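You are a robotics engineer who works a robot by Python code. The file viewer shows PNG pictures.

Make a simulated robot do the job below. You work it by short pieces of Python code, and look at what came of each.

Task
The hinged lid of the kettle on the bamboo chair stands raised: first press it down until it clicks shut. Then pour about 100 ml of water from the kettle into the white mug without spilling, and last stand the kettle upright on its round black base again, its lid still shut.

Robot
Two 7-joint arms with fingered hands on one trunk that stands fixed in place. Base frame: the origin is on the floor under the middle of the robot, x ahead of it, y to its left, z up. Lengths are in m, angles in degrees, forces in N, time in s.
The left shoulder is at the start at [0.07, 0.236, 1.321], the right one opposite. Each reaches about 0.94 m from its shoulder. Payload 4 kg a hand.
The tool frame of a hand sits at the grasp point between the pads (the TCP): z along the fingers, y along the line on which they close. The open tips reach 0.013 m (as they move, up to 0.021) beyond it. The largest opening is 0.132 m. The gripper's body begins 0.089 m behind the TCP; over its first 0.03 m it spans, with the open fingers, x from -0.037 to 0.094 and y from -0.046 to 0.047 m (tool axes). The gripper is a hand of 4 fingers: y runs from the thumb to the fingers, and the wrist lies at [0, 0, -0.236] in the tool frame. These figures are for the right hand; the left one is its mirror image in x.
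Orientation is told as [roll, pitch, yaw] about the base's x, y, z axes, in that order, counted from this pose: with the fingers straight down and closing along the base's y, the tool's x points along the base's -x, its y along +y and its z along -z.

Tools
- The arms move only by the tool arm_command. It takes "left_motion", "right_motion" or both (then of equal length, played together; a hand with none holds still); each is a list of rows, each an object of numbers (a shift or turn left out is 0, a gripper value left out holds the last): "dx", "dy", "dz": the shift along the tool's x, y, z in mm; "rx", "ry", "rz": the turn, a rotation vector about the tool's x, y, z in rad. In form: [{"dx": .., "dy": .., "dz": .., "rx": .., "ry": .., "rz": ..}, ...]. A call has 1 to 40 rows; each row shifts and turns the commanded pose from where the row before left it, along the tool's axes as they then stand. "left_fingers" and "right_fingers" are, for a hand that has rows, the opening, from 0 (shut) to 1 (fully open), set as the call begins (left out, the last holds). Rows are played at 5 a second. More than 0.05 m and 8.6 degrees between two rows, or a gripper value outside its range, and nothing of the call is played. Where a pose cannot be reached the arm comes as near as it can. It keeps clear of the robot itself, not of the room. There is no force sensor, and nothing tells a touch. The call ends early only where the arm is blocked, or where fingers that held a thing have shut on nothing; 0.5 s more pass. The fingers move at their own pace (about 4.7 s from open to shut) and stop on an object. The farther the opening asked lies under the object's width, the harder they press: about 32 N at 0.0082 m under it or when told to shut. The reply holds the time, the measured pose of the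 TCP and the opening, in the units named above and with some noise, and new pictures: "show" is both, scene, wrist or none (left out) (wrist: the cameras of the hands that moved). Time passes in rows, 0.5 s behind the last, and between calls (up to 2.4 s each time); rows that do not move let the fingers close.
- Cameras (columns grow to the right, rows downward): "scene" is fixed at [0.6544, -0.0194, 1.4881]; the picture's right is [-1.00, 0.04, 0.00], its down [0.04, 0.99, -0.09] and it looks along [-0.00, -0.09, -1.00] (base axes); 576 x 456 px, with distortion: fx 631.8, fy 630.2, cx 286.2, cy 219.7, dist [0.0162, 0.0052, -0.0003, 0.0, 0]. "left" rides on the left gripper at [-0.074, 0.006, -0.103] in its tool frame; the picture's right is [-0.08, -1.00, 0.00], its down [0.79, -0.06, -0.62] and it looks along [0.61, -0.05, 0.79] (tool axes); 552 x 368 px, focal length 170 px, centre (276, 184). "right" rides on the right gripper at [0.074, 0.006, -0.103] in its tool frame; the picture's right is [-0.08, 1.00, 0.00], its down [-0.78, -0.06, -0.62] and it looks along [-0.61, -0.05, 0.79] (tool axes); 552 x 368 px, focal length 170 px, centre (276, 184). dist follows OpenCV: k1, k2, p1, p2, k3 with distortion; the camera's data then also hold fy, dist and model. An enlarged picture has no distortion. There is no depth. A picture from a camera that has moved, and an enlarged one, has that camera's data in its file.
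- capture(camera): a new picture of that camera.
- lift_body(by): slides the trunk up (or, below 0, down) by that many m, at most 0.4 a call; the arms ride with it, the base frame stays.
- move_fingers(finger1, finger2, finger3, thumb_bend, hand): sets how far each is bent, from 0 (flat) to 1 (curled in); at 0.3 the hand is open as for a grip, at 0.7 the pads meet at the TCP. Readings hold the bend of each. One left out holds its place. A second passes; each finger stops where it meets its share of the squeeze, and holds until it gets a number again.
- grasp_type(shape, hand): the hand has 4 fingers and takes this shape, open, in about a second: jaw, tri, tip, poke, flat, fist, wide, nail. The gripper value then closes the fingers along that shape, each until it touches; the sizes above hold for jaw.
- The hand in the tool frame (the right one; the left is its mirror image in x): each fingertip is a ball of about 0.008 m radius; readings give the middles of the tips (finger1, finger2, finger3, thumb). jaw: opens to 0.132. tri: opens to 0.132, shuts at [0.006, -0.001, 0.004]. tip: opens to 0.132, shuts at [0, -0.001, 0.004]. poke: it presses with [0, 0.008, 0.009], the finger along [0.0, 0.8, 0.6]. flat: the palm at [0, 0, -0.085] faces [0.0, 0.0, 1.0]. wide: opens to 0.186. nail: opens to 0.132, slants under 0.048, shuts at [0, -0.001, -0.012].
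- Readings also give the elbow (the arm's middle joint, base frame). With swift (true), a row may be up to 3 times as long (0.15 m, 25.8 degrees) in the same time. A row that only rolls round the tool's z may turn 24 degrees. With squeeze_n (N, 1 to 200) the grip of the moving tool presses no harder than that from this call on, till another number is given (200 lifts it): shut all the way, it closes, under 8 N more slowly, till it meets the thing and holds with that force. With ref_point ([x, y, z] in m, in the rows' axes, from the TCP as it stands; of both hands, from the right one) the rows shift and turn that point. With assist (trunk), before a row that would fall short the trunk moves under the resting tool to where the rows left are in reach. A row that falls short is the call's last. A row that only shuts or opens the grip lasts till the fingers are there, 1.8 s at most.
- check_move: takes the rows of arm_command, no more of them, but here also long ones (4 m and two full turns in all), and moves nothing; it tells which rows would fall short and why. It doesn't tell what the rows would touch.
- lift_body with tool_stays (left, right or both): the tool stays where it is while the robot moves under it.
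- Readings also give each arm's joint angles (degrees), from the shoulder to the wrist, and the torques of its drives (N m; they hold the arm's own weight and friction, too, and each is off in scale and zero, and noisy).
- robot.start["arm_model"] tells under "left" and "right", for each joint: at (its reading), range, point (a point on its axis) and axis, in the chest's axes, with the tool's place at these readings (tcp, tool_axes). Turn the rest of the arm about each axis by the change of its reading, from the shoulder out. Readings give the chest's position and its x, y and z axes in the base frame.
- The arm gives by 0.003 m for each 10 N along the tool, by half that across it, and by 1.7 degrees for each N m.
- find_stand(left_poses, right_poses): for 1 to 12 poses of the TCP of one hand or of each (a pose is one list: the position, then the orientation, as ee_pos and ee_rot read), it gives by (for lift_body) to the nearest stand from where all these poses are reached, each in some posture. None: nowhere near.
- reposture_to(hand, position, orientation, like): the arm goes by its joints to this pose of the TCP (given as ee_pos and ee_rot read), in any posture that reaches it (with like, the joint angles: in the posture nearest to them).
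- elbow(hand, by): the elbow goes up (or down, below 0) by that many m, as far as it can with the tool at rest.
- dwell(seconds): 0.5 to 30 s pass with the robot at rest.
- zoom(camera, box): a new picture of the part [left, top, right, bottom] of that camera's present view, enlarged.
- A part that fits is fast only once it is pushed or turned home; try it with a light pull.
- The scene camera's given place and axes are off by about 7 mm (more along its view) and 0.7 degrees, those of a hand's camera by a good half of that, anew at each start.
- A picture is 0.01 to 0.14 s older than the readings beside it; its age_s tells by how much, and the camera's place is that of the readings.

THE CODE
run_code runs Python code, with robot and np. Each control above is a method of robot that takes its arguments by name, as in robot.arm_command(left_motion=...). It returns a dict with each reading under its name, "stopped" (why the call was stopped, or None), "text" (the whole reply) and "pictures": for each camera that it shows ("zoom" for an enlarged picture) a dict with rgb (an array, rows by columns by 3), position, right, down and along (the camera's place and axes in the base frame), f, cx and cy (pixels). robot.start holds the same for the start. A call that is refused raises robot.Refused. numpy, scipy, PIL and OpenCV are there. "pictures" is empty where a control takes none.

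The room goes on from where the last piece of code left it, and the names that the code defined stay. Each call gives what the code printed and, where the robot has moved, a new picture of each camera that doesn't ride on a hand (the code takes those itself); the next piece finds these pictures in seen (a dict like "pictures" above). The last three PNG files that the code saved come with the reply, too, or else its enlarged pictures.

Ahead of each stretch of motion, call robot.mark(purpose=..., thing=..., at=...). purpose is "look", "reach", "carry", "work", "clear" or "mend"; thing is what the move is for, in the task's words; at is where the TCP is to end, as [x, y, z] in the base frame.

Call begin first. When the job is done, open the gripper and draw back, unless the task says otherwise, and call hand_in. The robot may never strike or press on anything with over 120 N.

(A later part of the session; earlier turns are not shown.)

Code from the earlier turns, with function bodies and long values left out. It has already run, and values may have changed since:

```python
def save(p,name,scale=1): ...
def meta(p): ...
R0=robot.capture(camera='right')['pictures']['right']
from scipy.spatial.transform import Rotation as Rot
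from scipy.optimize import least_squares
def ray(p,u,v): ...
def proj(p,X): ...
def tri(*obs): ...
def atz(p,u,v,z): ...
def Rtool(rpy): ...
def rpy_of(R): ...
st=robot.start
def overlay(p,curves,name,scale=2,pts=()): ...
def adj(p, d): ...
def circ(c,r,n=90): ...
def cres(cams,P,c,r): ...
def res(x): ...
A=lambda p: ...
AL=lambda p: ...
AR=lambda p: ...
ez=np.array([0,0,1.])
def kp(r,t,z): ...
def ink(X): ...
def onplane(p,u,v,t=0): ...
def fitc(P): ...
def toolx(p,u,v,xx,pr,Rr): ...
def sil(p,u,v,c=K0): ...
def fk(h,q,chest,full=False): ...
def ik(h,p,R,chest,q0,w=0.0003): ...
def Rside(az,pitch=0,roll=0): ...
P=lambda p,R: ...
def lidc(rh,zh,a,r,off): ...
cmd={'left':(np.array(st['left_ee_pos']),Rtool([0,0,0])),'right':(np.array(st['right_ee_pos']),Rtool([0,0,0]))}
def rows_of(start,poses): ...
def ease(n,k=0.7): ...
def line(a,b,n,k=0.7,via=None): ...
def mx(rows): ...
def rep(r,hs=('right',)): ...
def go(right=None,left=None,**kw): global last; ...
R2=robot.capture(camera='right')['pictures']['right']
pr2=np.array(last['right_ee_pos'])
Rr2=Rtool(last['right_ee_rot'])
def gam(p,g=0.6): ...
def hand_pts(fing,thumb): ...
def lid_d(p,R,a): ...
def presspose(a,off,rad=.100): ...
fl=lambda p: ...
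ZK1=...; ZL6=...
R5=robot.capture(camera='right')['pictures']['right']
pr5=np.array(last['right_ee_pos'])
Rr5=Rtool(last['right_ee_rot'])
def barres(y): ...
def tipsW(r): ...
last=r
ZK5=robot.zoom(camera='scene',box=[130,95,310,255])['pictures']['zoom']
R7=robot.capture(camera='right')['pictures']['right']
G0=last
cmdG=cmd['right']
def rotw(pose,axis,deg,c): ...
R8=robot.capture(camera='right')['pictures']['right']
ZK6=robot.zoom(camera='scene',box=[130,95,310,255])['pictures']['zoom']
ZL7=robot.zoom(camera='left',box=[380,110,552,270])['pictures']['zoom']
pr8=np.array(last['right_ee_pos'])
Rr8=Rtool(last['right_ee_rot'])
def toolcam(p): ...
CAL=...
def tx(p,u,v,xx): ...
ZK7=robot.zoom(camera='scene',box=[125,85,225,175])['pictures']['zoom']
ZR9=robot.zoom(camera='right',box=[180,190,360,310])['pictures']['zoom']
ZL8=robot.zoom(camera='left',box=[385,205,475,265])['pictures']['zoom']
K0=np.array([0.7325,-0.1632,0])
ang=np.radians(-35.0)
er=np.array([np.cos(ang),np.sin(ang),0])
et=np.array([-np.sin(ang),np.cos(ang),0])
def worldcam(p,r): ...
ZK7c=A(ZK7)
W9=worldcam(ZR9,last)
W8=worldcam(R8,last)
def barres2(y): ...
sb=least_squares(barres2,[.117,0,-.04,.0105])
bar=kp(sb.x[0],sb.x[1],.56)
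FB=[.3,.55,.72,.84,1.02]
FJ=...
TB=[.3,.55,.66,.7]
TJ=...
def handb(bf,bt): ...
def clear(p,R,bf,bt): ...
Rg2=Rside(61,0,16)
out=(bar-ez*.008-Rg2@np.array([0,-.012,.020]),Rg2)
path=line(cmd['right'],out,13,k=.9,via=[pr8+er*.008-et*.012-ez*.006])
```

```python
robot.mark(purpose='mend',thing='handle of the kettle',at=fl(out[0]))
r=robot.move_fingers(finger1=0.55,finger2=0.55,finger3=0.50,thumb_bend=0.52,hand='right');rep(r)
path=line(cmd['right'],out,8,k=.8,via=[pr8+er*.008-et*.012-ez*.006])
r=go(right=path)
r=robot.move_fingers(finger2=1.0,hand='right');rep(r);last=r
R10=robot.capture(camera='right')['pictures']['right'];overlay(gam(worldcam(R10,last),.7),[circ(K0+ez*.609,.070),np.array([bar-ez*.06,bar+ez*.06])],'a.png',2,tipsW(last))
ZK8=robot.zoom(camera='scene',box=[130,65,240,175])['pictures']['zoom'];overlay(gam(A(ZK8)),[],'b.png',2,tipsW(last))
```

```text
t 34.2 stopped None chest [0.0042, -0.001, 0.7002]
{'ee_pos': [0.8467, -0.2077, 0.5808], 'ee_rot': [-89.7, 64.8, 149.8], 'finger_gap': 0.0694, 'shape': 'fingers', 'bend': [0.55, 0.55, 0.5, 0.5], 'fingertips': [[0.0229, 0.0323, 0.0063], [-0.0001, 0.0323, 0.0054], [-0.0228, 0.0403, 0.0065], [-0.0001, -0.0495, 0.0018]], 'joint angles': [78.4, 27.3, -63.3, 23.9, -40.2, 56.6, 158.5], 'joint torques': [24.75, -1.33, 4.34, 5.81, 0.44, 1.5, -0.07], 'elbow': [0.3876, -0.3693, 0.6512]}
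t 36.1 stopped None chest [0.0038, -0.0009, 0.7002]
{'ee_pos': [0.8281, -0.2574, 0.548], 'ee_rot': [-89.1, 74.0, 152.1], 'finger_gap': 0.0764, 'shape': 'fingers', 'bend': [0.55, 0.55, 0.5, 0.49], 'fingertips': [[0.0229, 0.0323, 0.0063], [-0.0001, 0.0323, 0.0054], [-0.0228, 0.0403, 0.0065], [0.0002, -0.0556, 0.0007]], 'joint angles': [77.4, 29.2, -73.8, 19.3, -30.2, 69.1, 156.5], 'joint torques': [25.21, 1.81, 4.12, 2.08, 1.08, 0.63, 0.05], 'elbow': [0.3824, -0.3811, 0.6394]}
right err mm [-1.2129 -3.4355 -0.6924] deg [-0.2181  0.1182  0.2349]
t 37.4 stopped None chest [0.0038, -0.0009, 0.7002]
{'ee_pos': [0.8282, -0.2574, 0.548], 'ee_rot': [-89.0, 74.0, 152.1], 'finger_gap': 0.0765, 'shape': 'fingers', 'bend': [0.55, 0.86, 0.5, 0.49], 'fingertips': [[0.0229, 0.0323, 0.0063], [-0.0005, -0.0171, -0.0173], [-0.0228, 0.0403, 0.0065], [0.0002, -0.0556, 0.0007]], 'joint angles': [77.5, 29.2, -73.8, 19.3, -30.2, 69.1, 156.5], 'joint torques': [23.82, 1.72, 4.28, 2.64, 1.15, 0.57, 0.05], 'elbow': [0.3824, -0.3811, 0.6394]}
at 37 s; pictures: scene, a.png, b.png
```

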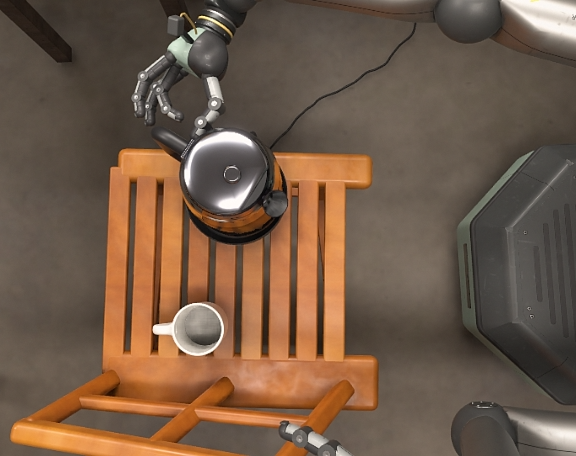

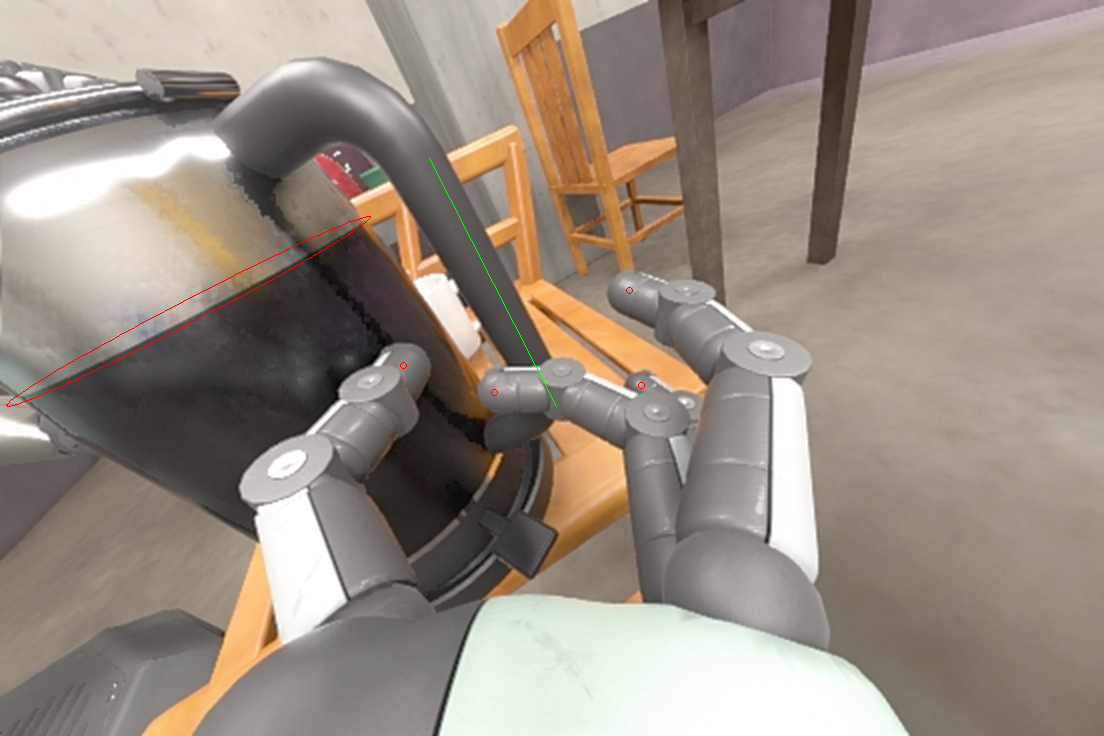

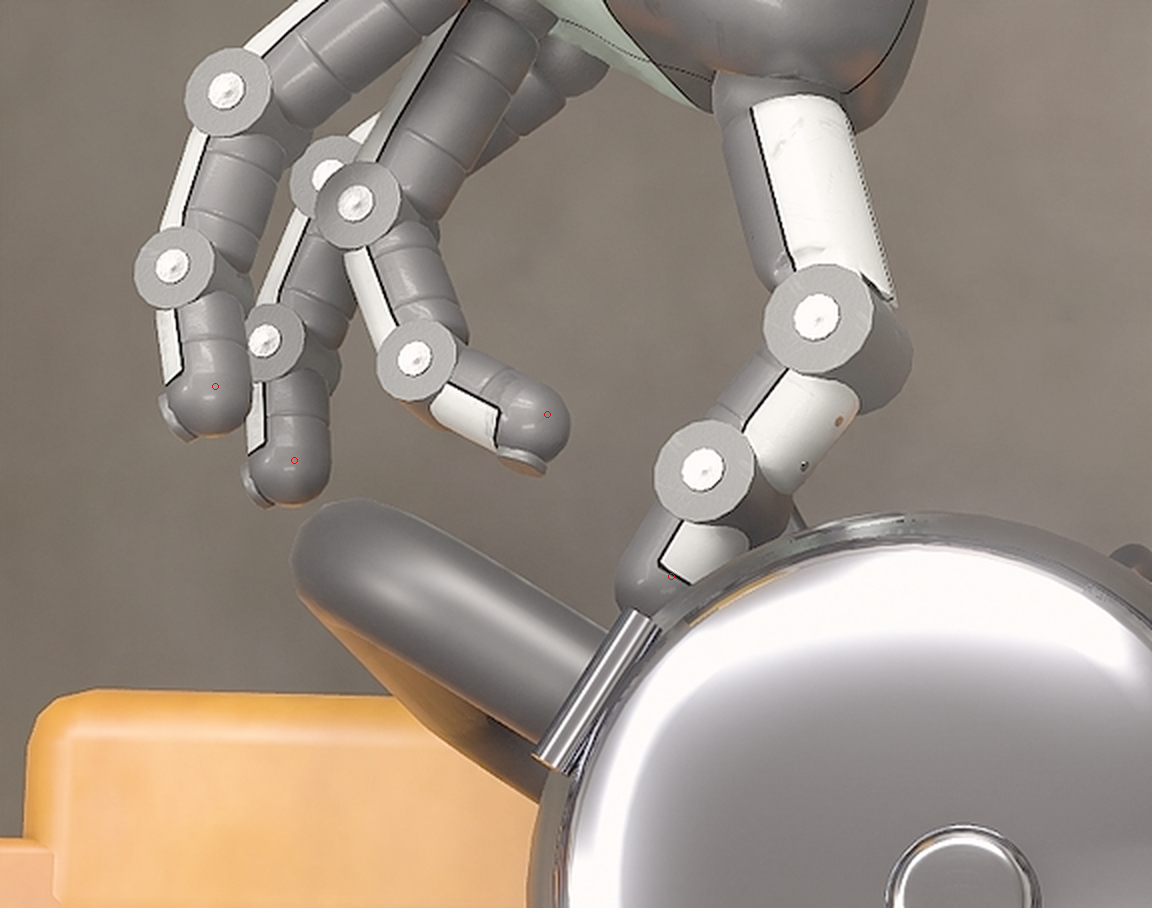

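```python
r=robot.capture(camera='right');print(r['text'],r.keys());R11=r['pictures']['right'];save(gam(R11,.7),'a.png',2)
ZK9=robot.zoom(camera='scene',box=[130,95,310,255])['pictures']['zoom'];save(gam(ZK9,.8),'b.png',1.5)
print('thumb',tx(R11,288,464,.0125),tx(R11,370,381,.012),'f2',tx(R11,657,412,.011),tx(R11,561,370,.010))
```

```text
taken dict_keys(['stopped', 'text', 'taken', 'pictures'])
thumb [-0.0609 -0.0541] [-0.054  -0.0226] f2 [ 0.0317 -0.0419] [ 0.0067 -0.0204]
at 37 s; pictures: a.png, b.png
```

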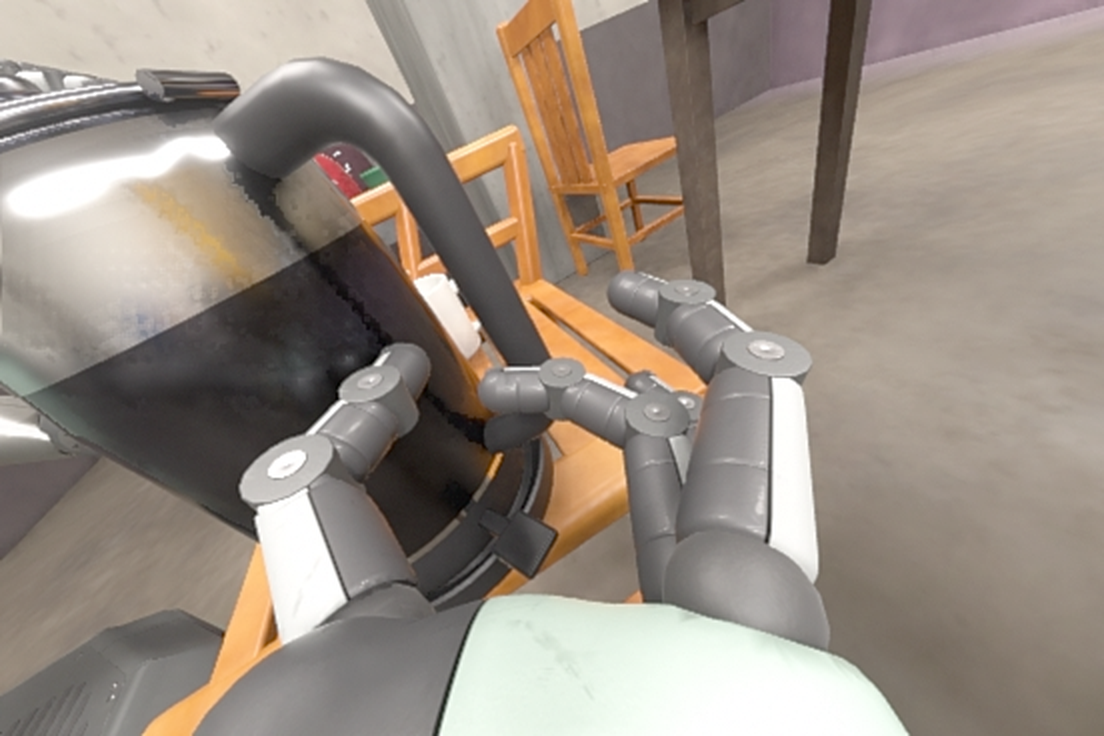

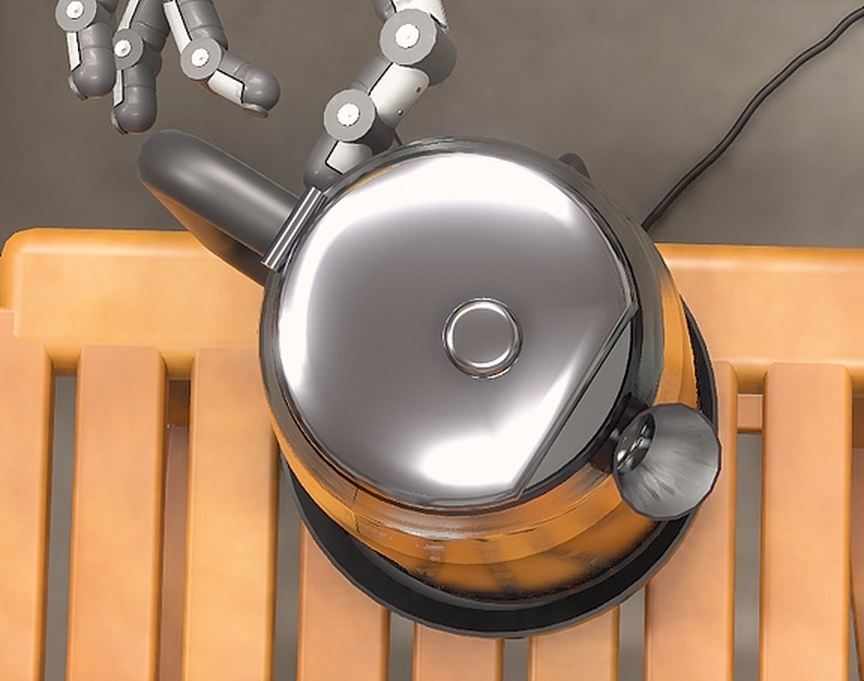

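```python
r=robot.move_fingers(finger2=1.0,thumb_bend=0.55,hand='right');rep(r);last=r;print(r['text'])
R12=robot.capture(camera='right')['pictures']['right'];save(gam(R12,.7),'a.png',2)
```

```text
t 38.5 stopped None chest [0.0038, -0.0009, 0.7002]
{'ee_pos': [0.8282, -0.2574, 0.548], 'ee_rot': [-89.0, 74.0, 152.1], 'finger_gap': 0.0561, 'shape': 'fingers', 'bend': [0.55, 0.99, 0.5, 0.55], 'fingertips': [[0.0229, 0.0323, 0.0063], [-0.0003, -0.0216, -0.0424], [-0.0228, 0.0403, 0.0065], [0.0, -0.035, 0.0033]], 'joint angles': [77.5, 29.2, -73.8, 19.3, -30.2, 69.1, 156.5], 'joint torques': [24.24, 1.95, 4.42, 2.4, 1.12, 0.6, -0.03], 'elbow': [0.3824, -0.3811, 0.6394]}
time: 38.5
left_ee_pos: [0.6591, 0.2297, 0.7709]
left_ee_rot: [0.5, -65.0, -0.6]
left_finger_gap: 0.132
left_shape: jaw
left_bend: [0.3, 0.3, 0.3, 0.3]
left_fingertips: [[-0.0231, 0.0741, 0.0044], [-0.0002, 0.0744, 0.0056], [0.0233, 0.0736, 0.0054], [-0.0002, -0.0761, 0.0035]]
left_joint angles: [53.5, -0.3, -0.4, 119.7, -0.7, -107.9, 90.8]
left_joint torques: [17.08, 0.37, 0.24, 3.53, -0.02, 0.84, -0.03]
left_elbow: [0.3688, 0.2307, 0.5228]
right_ee_pos: [0.8282, -0.2574, 0.548]
right_ee_rot: [-89.0, 74.0, 152.1]
right_finger_gap: 0.0561
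right_shape: fingers
right_bend: [0.55, 0.99, 0.5, 0.55]
right_fingertips: [[0.0229, 0.0323, 0.0063], [-0.0003, -0.0216, -0.0424], [-0.0228, 0.0403, 0.0065], [0.0, -0.035, 0.0033]]
right_joint angles: [77.5, 29.2, -73.8, 19.3, -30.2, 69.1, 156.5]
right_joint torques: [24.24, 1.95, 4.42, 2.4, 1.12, 0.6, -0.03]
right_elbow: [0.3824, -0.3811, 0.6394]
trunk travel left (down, up): [-0.18, 0.76]
chest position: [0.0038, -0.0009, 0.7002]
chest axes: [[1.0, 0.0, -0.0043], [0.0, 1.0, 0.0008], [0.0043, -0.0008, 1.0]]
at 39 s; pictures: scene, a.png
```

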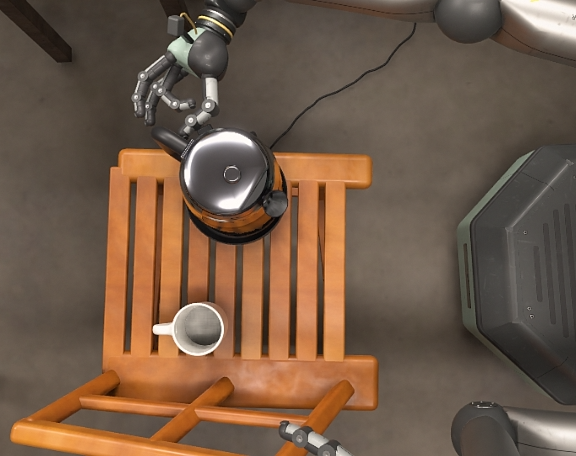

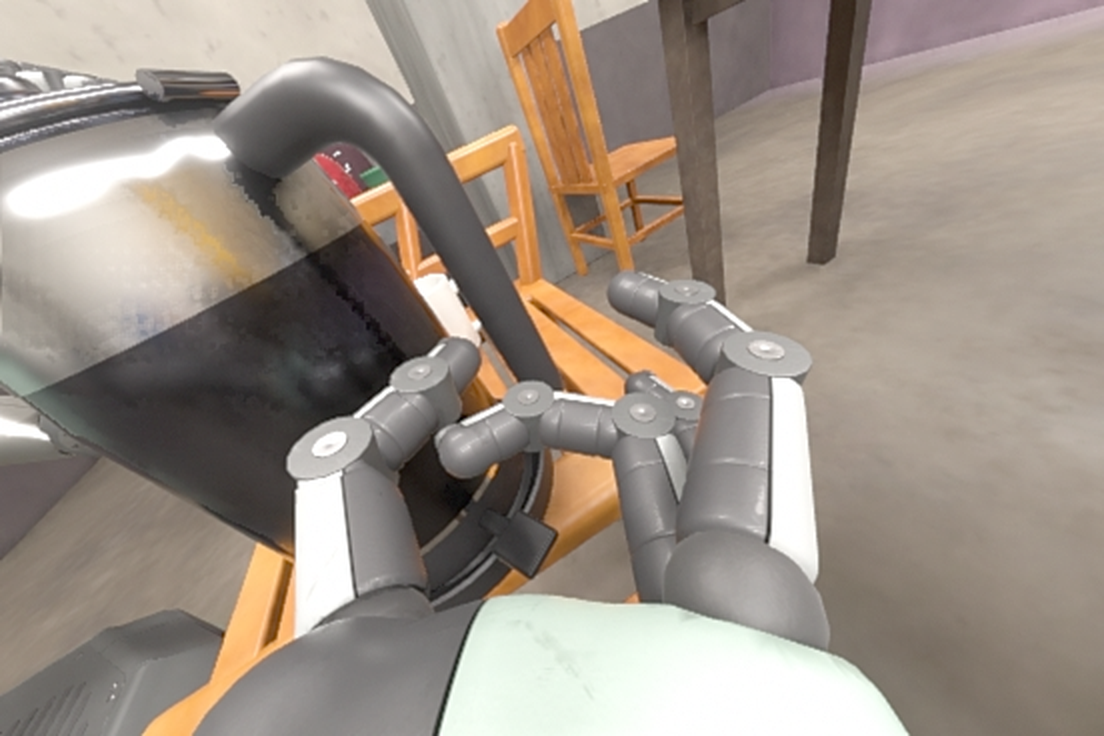

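```python
print('f2',tx(R12,644,412,.011),tx(R12,528,397,.010),'th',tx(R12,329,444,.0125),tx(R12,420,371,.012))
c9=fitc([atz(A(ZK9),u/1.5,v/1.5,.662) for u,v in [(463,153),(348,195),(279,330),(338,460),(458,507),(588,210),(633,295)]]);print(c9)
h9=atz(A(ZK9),295/1.5,229/1.5,.662);print(np.degrees(np.arctan2(*(h9[:2]-c9[0])[::-1])))
K0=np.array([c9[0][0]-.0004,c9[0][1]-.0007,0]);ang=np.radians(-34.2)
er=np.array([np.cos(ang),np.sin(ang),0]); et=np.array([-np.sin(ang),np.cos(ang),0])
ZR12=robot.zoom(camera='right',box=[170,70,350,190])['pictures']['zoom']
W12=worldcam(ZR12,last)
bar=kp(.117,0,.56);dv=ez-er*.034
overlay(gam(W12,.7),[np.array([bar-dv*.06+er*s,bar+dv*.06+er*s]) for s in (-.0107,.0107)]+[circ(K0+ez*.609,.070)],'a.png',2,tipsW(last))
so=np.mean([atz(A(ZK8),u/2,v/2,w[2])-w for (u,v),w in zip([(208,391),(288,463)],[tipsW(last)[0],tipsW(last)[2]])],0);print('scene offset',so)
for u,v in [(420,584),(565,675)]: print(ink(atz(A(ZK8),u/2,v/2,.642)-so))
```

```text
f2 [ 0.0283 -0.0416] [-0.0032 -0.0321] th [-0.0535 -0.0484] [-0.0389 -0.019 ]
(array([ 0.7306, -0.1561]), np.float64(0.05537743689140264))
-34.107655940219395
scene offset [0.0013 0.0006 0.    ]
[ 0.0992 -0.0017  0.642 ]
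[ 0.0706 -0.0015  0.642 ]
at 39 s; pictures: a.png
```

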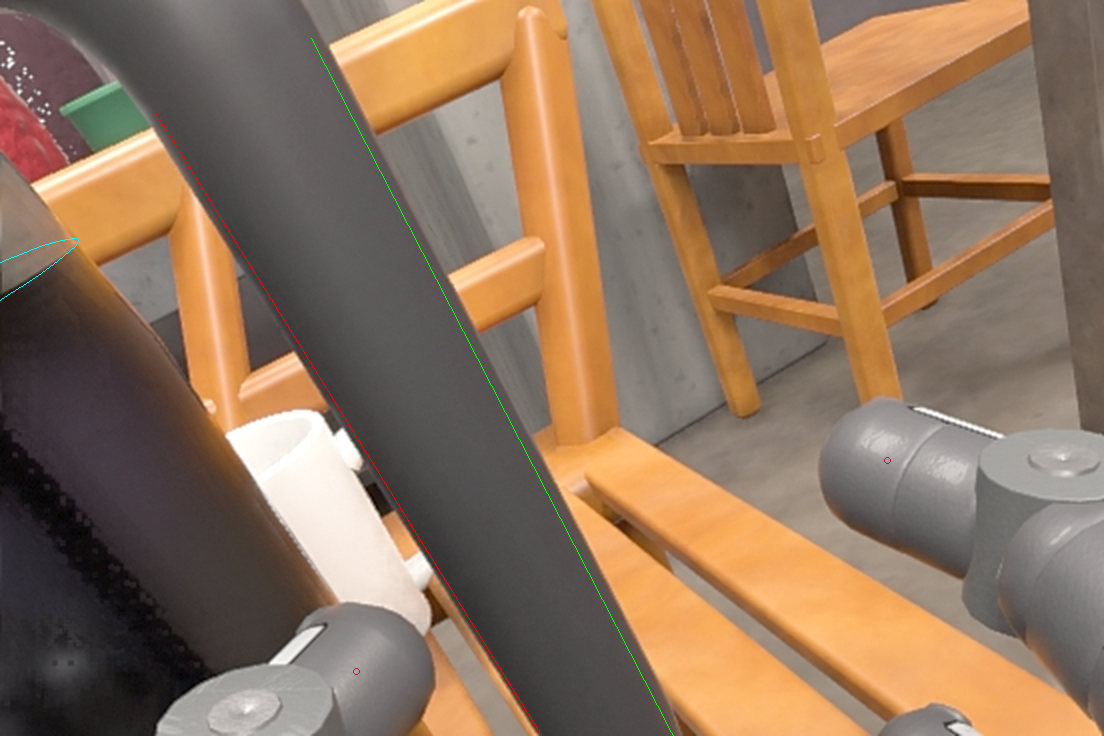

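```python
bar=kp(.1172,-.0015,.56)
TJ[1]=[-.052,-.048,-.038,-.019,-.034,.004]
pc=np.array(last['right_ee_pos']);cmd['right']=(pc,Rtool(last['right_ee_rot']))
for az in (61,62,63,64):
    Rg2=Rside(az,0,21);pg2=bar-ez*.008-Rg2@np.array([0,-.007,-.012])
    path=line(cmd['right'],(pg2,Rg2),7,k=.8)
    print(az,pg2,[clear(p,R,.52,.55) for p,R in path[2::2]],robot.check_move(right_motion=rows_of(cmd['right'],path+[(pg2+ez*.02,Rside(az,0,29))]))['text'].split('\n')[0])
```

```text
61 [ 0.8378 -0.2166  0.5495] [(np.float64(0.0203), 'th.3.0', np.float64(0.002), 'th.3.0'), (np.float64(0.0112), 'th.1.4', np.float64(0.005), 'th.2.8'), (np.float64(0.0054), 'th.1.2', np.float64(0.0078), 'th.2.4')] every row is in reach
62 [ 0.8377 -0.2164  0.5495] [(np.float64(0.0202), 'th.3.0', np.float64(0.0022), 'th.3.0'), (np.float64(0.0117), 'th.1.4', np.float64(0.0051), 'th.2.8'), (np.float64(0.0062), 'th.1.4', np.float64(0.0078), 'th.2.4')] every row is in reach
63 [ 0.8375 -0.2162  0.5495] [(np.float64(0.0201), 'th.3.0', np.float64(0.0024), 'th.3.0'), (np.float64(0.0122), 'th.1.6', np.float64(0.0052), 'th.2.8'), (np.float64(0.0069), 'th.1.4', np.float64(0.0078), 'th.2.4')] every row is in reach
64 [ 0.8374 -0.216   0.5495] [(np.float64(0.0201), 'th.3.0', np.float64(0.0026), 'th.3.0'), (np.float64(0.0126), 'th.1.6', np.float64(0.0053), 'th.2.8'), (np.float64(0.0076), 'th.1.4', np.float64(0.0078), 'th.2.4')] every row is in reach
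at 39 s; pictures: scene
```

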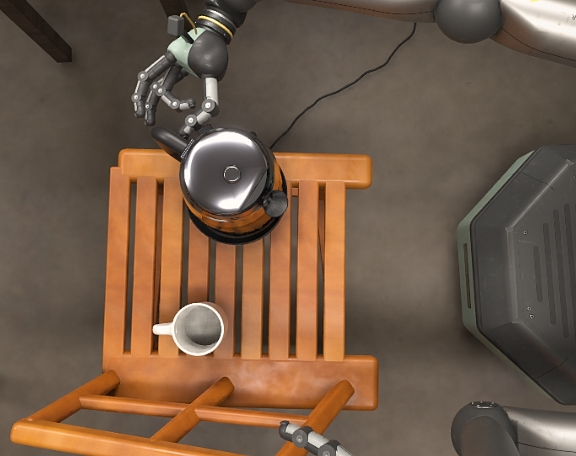

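```python
Rg2=Rside(61,0,21);pg2=bar-ez*.008-Rg2@np.array([0,-.006,-.012])
path=line(cmd['right'],(pg2,Rg2),7,k=.8,via=[pg2-Rg2[:,2]*.026])
robot.mark(purpose='mend',thing='handle of the kettle',at=fl(pg2))
r=go(right=path)
Za=robot.zoom(camera='right',box=[170,110,370,260])['pictures']['zoom'];save(gam(Za,.7),'a.png',1.6)
if not r['stopped']:
    r=robot.move_fingers(finger1=0.84,finger3=0.70,thumb_bend=0.68,hand='right');rep(r);last=r
Zb=robot.zoom(camera='right',box=[170,110,370,260])['pictures']['zoom'];save(gam(Zb,.7),'b.png',1.6)
ZK10=robot.zoom(camera='scene',box=[120,85,310,255])['pictures']['zoom'];save(gam(ZK10,.8),'c.png',1.5)
```

```text
t 40.3 stopped None chest [0.0039, -0.001, 0.7002]
{'ee_pos': [0.8353, -0.2172, 0.5488], 'ee_rot': [-90.2, 69.0, 150.8], 'finger_gap': 0.0555, 'shape': 'fingers', 'bend': [0.55, 1.0, 0.5, 0.55], 'fingertips': [[0.0229, 0.0323, 0.0063], [0.0004, -0.0223, -0.0442], [-0.0228, 0.0403, 0.0065], [0.0002, -0.0347, 0.0025]], 'joint angles': [76.4, 27.3, -67.3, 22.1, -36.0, 62.1, 155.6], 'joint torques': [25.43, -0.51, 4.18, 4.09, 0.86, 0.87, -0.02], 'elbow': [0.3856, -0.3674, 0.6375]}
right err mm [-1.6801 -1.0516 -1.0498] deg [ 0.0626 -0.0349 -0.0133]
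t 41.6 stopped None chest [0.0041, -0.0008, 0.7002]
{'ee_pos': [0.8373, -0.2154, 0.5494], 'ee_rot': [-89.8, 69.2, 151.0], 'finger_gap': 0.0162, 'shape': 'fingers', 'bend': [0.76, 1.0, 0.68, 0.67], 'fingertips': [[0.0222, -0.0004, -0.0037], [0.0003, -0.0229, -0.0445], [-0.0225, 0.0115, 0.0058], [0.0, -0.0187, 0.0058]], 'joint angles': [76.4, 27.3, -67.2, 22.3, -36.2, 61.8, 155.6], 'joint torques': [25.27, 0.12, 4.36, 3.81, 0.85, 1.29, 0.05], 'elbow': [0.3856, -0.3674, 0.6375]}
at 42 s; pictures: scene, a.png, b.png, c.png
```

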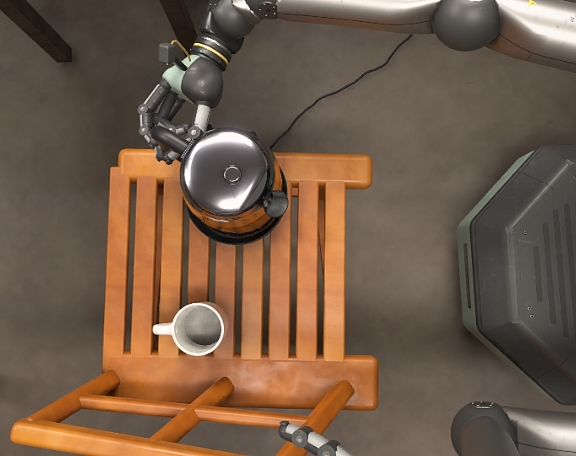

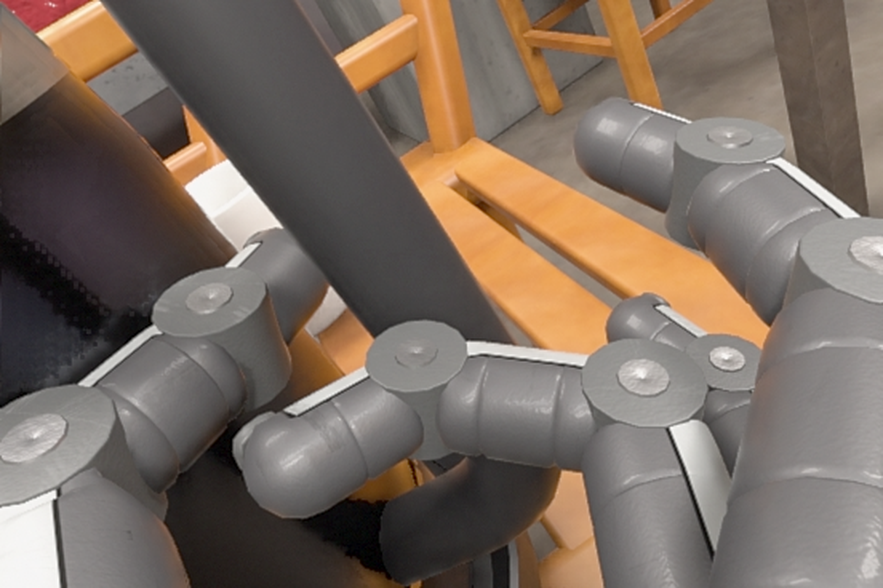

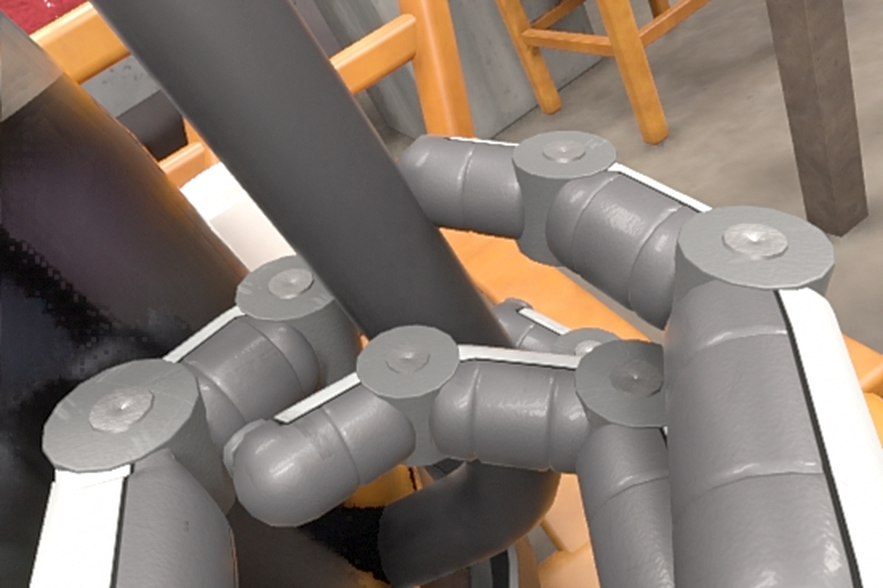

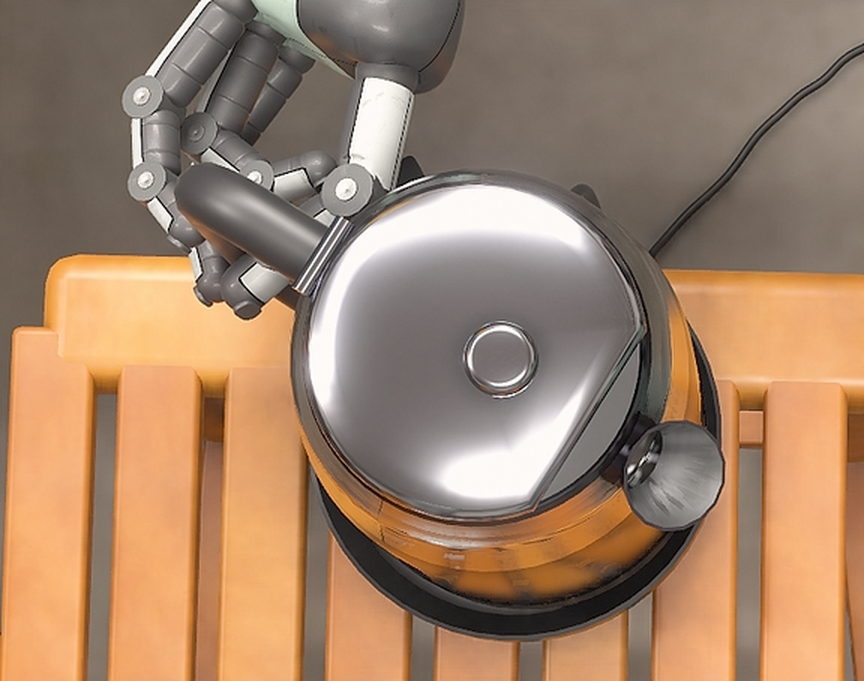

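```python
r=robot.move_fingers(finger1=0.90,finger3=0.78,thumb_bend=0.78,hand='right');rep(r);last=r
Zb=robot.zoom(camera='right',box=[170,110,370,260])['pictures']['zoom'];save(gam(Zb,.7),'b.png',1.6)
ZK10=robot.zoom(camera='scene',box=[120,85,310,255])['pictures']['zoom'];save(gam(ZK10,.8),'c.png',1.5)
R13=robot.capture(camera='right')['pictures']['right'];save(gam(R13,.7),'a.png',2)
```

```text
t 42.5 stopped None chest [0.0038, -0.0007, 0.7002]
{'ee_pos': [0.838, -0.214, 0.5495], 'ee_rot': [-90.4, 69.3, 150.4], 'finger_gap': 0.0146, 'shape': 'fingers', 'bend': [0.75, 1.0, 0.69, 0.68], 'fingertips': [[0.0226, 0.0012, -0.0038], [0.0002, -0.0222, -0.0453], [-0.0227, 0.0099, 0.0068], [-0.0002, -0.0159, 0.0048]], 'joint angles': [76.3, 27.3, -66.8, 22.5, -36.2, 61.5, 155.1], 'joint torques': [25.35, 3.44, 5.25, 2.93, 1.36, 0.42, 0.09], 'elbow': [0.3843, -0.368, 0.6369]}
at 43 s; pictures: scene, b.png, c.png, a.png
```

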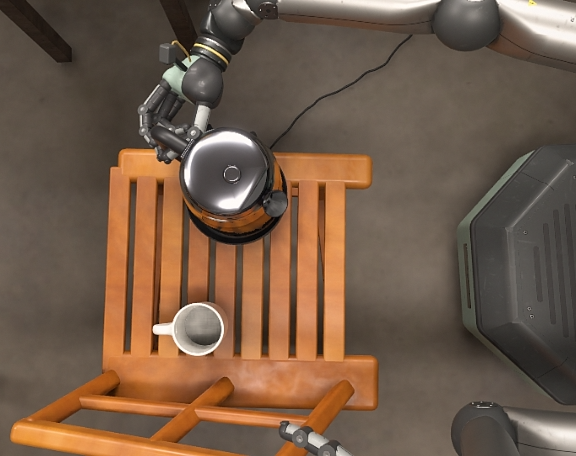

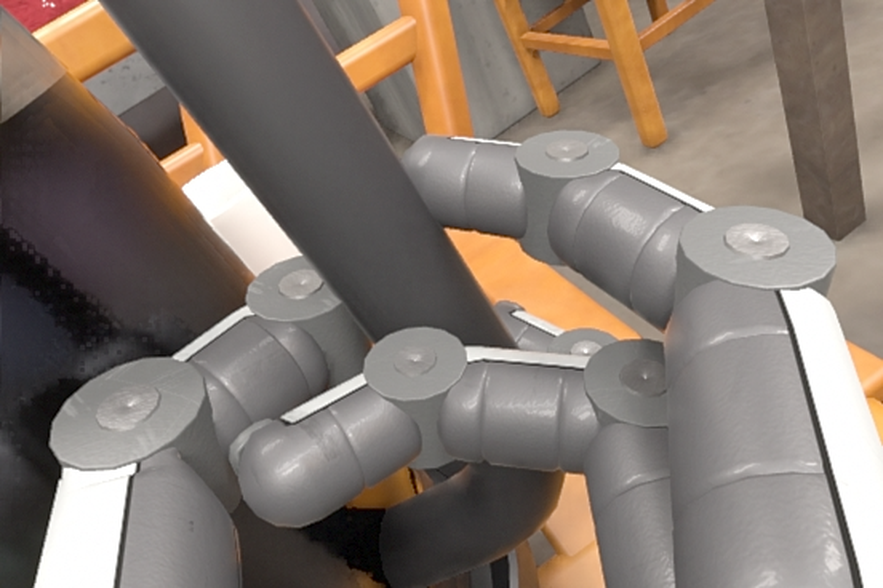

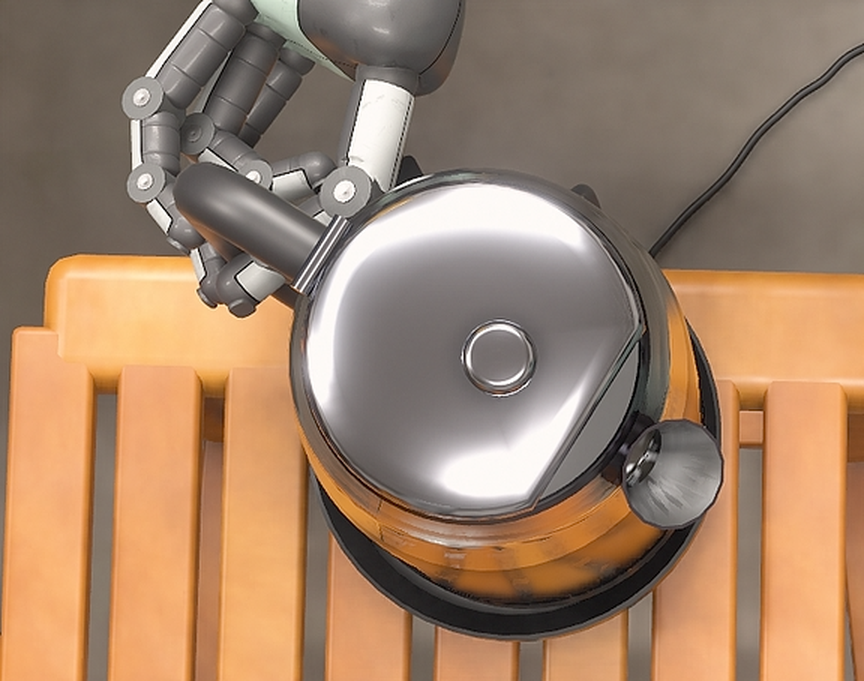

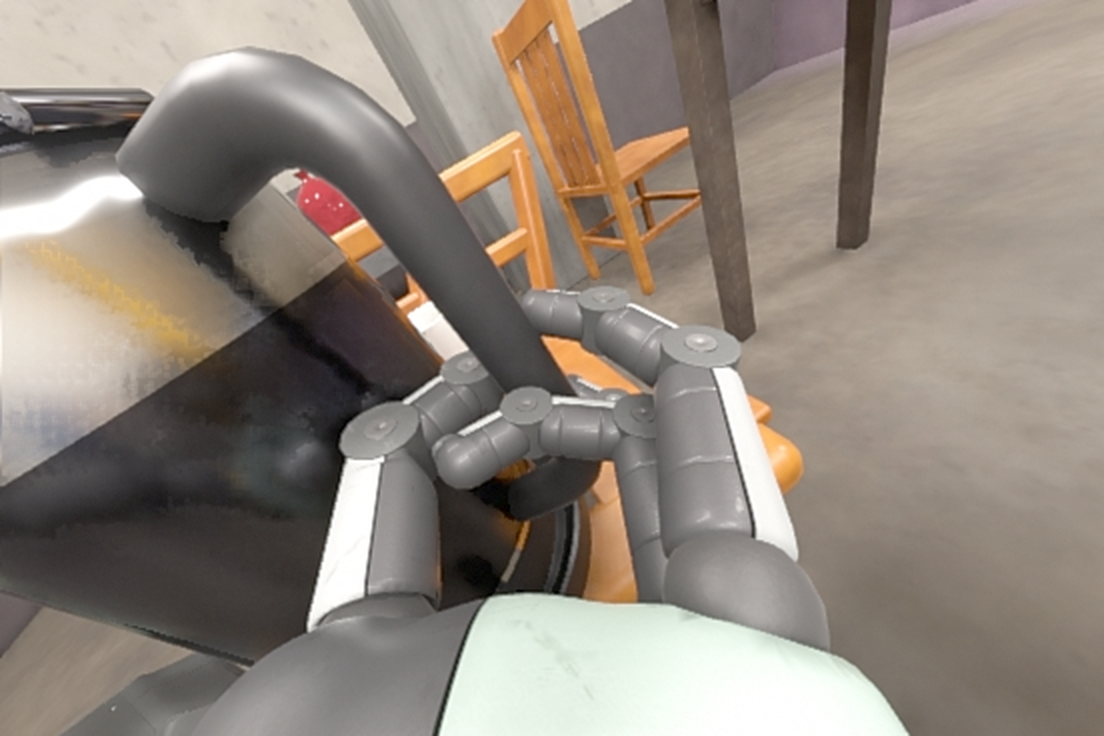

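```python
G1=last; cmdG=cmd['right']
path=[]
for h,a in [(.0005,.7),(.0015,2),(.003,3.5),(.006,4.6),(.010,5),(.014,5),(.018,5),(.020,5)]:
    p,R=rotw(cmdG,et,a,bar-ez*.008);path.append((p+ez*h,R))
robot.mark(purpose='carry',thing='kettle',at=fl(path[-1][0]))
r=go(right=path)
R14=robot.capture(camera='right')['pictures']['right'];save(gam(R14,.7),'a.png',2)
ZK11=robot.zoom(camera='scene',box=[120,85,310,255])['pictures']['zoom'];save(gam(ZK11,.8),'b.png',1.5)
ZL9=robot.zoom(camera='left',box=[380,110,552,270])['pictures']['zoom'];overlay(gam(AL(ZL9)),[circ(K0+ez*.682,.057)],'c.png',2)
```

```text
t 45.3 stopped None chest [0.0044, -0.0004, 0.7013]
{'ee_pos': [0.8347, -0.2166, 0.5708], 'ee_rot': [-90.9, 65.5, 150.1], 'finger_gap': 0.0137, 'shape': 'fingers', 'bend': [0.76, 1.0, 0.66, 0.68], 'fingertips': [[0.0227, -0.0007, -0.0037], [-0.0002, -0.024, -0.046], [-0.0229, 0.0137, 0.0059], [-0.0002, -0.015, 0.0042]], 'joint angles': [77.2, 28.5, -62.9, 24.6, -41.8, 58.5, 155.6], 'joint torques': [33.78, 1.06, 9.45, 5.57, 1.69, 3.1, 1.42], 'elbow': [0.3875, -0.3795, 0.6456]}
right err mm [-2.111  -0.5666  1.3334] deg [-0.7891 -1.2571 -0.072 ]
at 45 s; pictures: scene, a.png, b.png, c.png
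```

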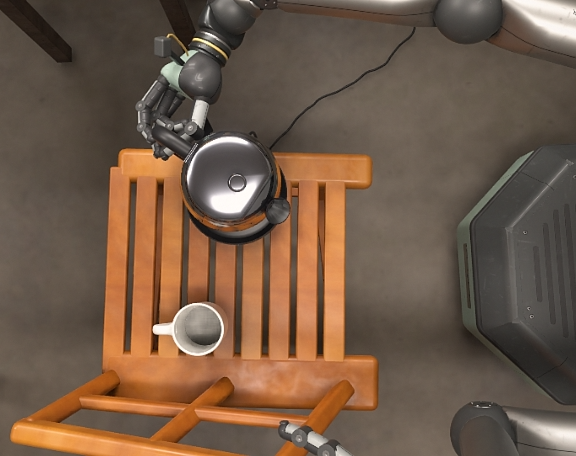

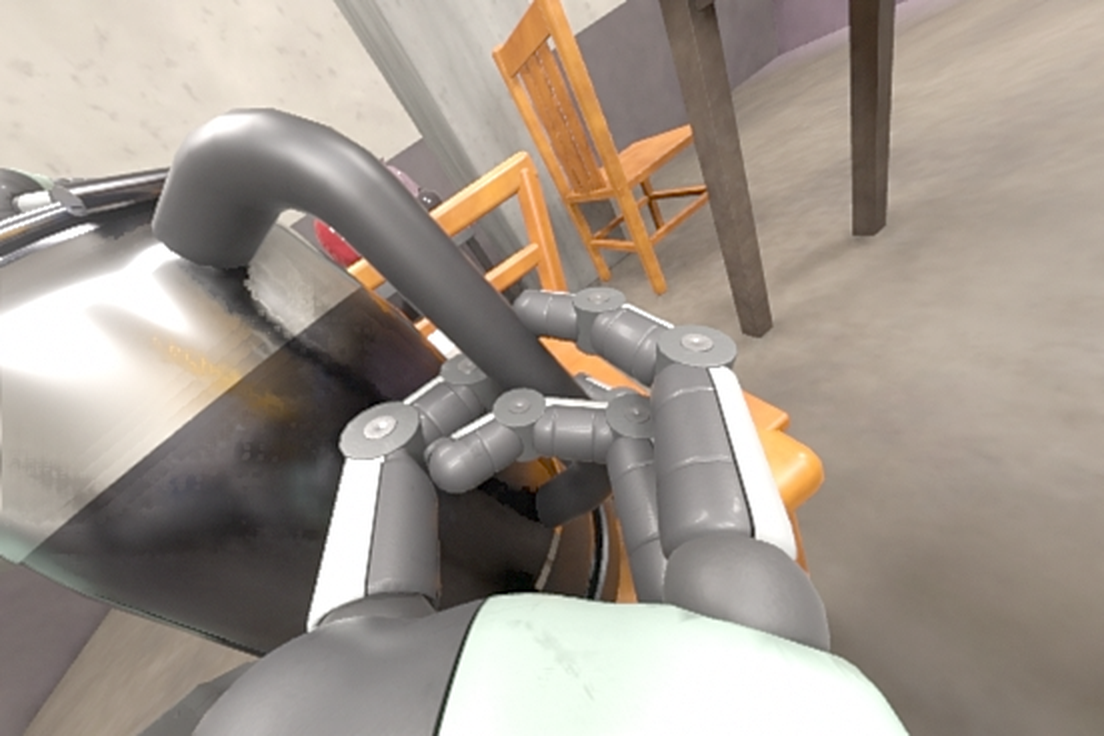

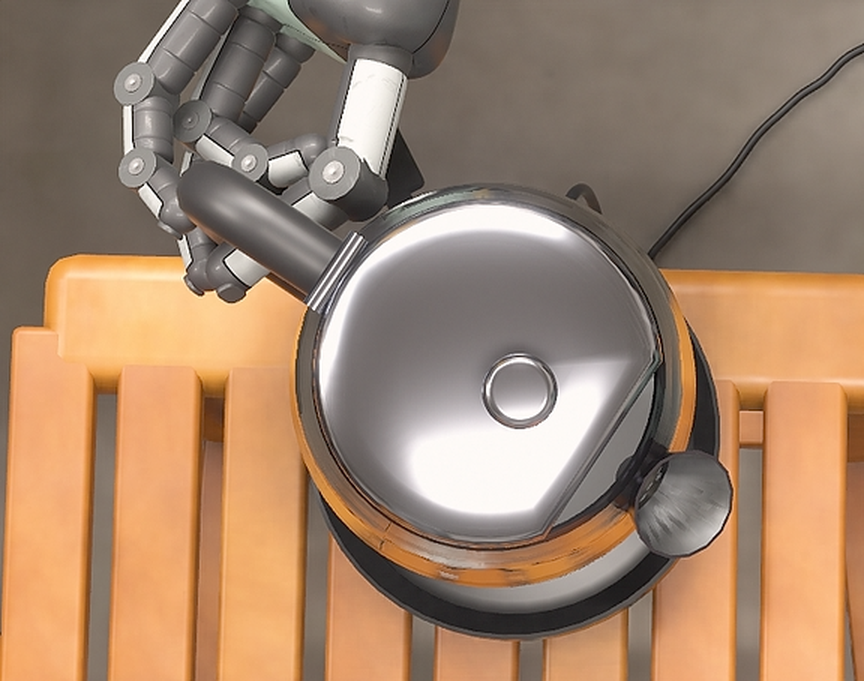

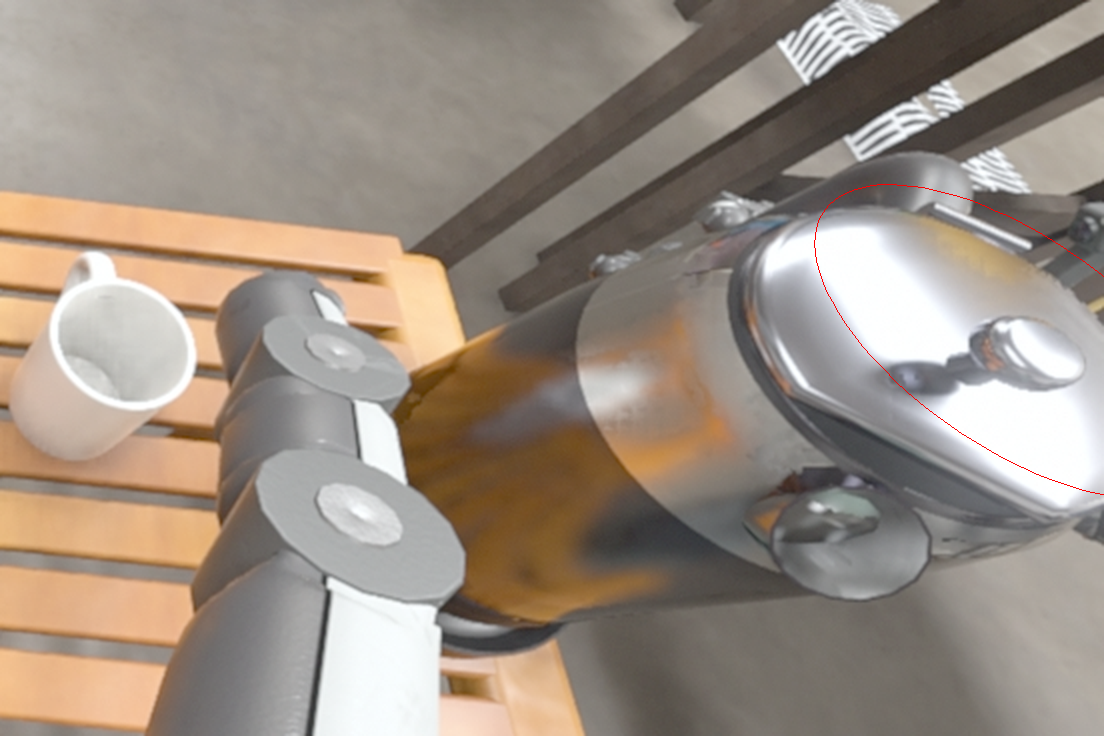

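```python
def frame(c,a):
    a=np.radians(a);return np.array(c),Rot.from_euler('z',a).as_matrix()
def obsres(T,X,p,u,v):
    W=T[0]+T[1]@X;return (proj(p,W)[0]-[u,v])/p['f']*((W-p['position'])@p['along'])
T1=frame([.7346,-.1540,0],-24.6);T6=frame([.7327,-.1628,0],-35.1)
def S(p,sc=1.5): q=A(p);return lambda u,v:(q,u/sc,v/sc)
def Lc(p,sc=2): q=AL(p);return lambda u,v:(q,u/sc,v/sc)
s1,s6,l6,l7=S(ZK1),S(ZK6),Lc(ZL6),Lc(ZL7)
fe={'knob':[(T1,s1(475,342)),(T1,l6(1012,356)),(T6,s6(475,315)),(T6,l7(1060,338))],
'h-':[(T1,s1(286,224)),(T1,l6(905,228)),(T6,s6(312,170)),(T6,l7(1000,253))],
'h+':[(T1,s1(252,306)),(T1,l6(798,192)),(T6,s6(265,245)),(T6,l7(910,215))],
'c-':[(T1,s1(621,290)),(T6,s6(629,291)),(T1,l6(1062,540)),(T6,l7(1085,497))],
'spout':[(T1,s1(676,437)),(T1,l6(857,612)),(T6,s6(659,447)),(T6,l7(889,530))]}
KM={}
for k,o in fe.items():
    s=least_squares(lambda X:np.concatenate([obsres(T,X,*b) for T,b in o]),[0,0,.66]);KM[k]=s.x;print(k,s.x,abs(s.fun).max())
KM['c+']=KM['c-']*[1,-1,1]
def fitk(obs,T0,extra=None):
    c=np.array([0,0,.6])
    def mk(y):
        R=Rot.from_rotvec(y[3:]).as_matrix()@T0[1];return T0[0]+T0[1]@c+y[:3]-R@c,R
    def f(y):
        T=mk(y);r=np.concatenate([obsres(T,KM[k],*o) for k,o in obs])
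        return r if extra is None else np.r_[r,extra(T)]
    s=least_squares(f,np.zeros(6));T=mk(s.x);print('fit max res',abs(s.fun).max().round(4));return T
def kinfo(T):
    R=T[1];print('tilt',np.degrees(np.arccos(R[2,2])).round(1),'side lean',np.degrees(np.arcsin(R[2,1])).round(1),'handle az',(np.degrees(np.arctan2(R[1,1],R[0,1]))-90).round(1),'bottom c',T[0]+R@[0,0,.435],'front edge',T[0]+R@[-.075,0,.435],'lip',T[0]+R@[-.089,0,.654])
def kcurves(T):
    cs=[circ([0,0,.662],.057),circ([0,0,.609],.070),circ([0,0,.435],.075),np.array([[.066,0,.642],[.10,0,.642],[.1148,0,.625],[.119,0,.5],[.08,0,.475]]),np.array([[-.089,0,.654],[-.056,0,.659]])]
    return [T[0]+c@T[1].T for c in cs]
s11,l9=S(ZK11),Lc(ZL9)
Tk=fitk([('knob',s11(520,390)),('knob',l9(1047,350)),('h-',s11(358,237)),('h+',s11(313,308)),('h-',l9(1030,248)),('h+',l9(926,208)),('c-',s11(661,361)),('c+',s11(551,537)),('spout',s11(683,504)),('spout',l9(851,544))],frame(K0,-34.2));kinfo(Tk)
overlay(gam(worldcam(R14,last),.7),kcurves(Tk),'a.png',2);overlay(gam(AL(ZL9)),kcurves(Tk),'b.png',2)
```

```text
knob [-0.0134 -0.      0.6905] 0.00154462121309579
h- [ 0.0583 -0.0138  0.6667] 0.001402308141189675
h+ [0.0586 0.0141 0.6649] 0.0006451501219201518
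c- [-0.0447 -0.0333  0.6692] 0.0017878333702534598
spout [-0.0778  0.0004  0.6527] 0.0009639291967879111
fit max res 0.0014
tilt 6.5 side lean -2.8 handle az -35.7 bottom c [ 0.7387 -0.1698  0.4439] front edge [ 0.6779 -0.1266  0.4361] lip [ 0.6543 -0.0968  0.6523]
at 45 s; pictures: a.png, b.png
```

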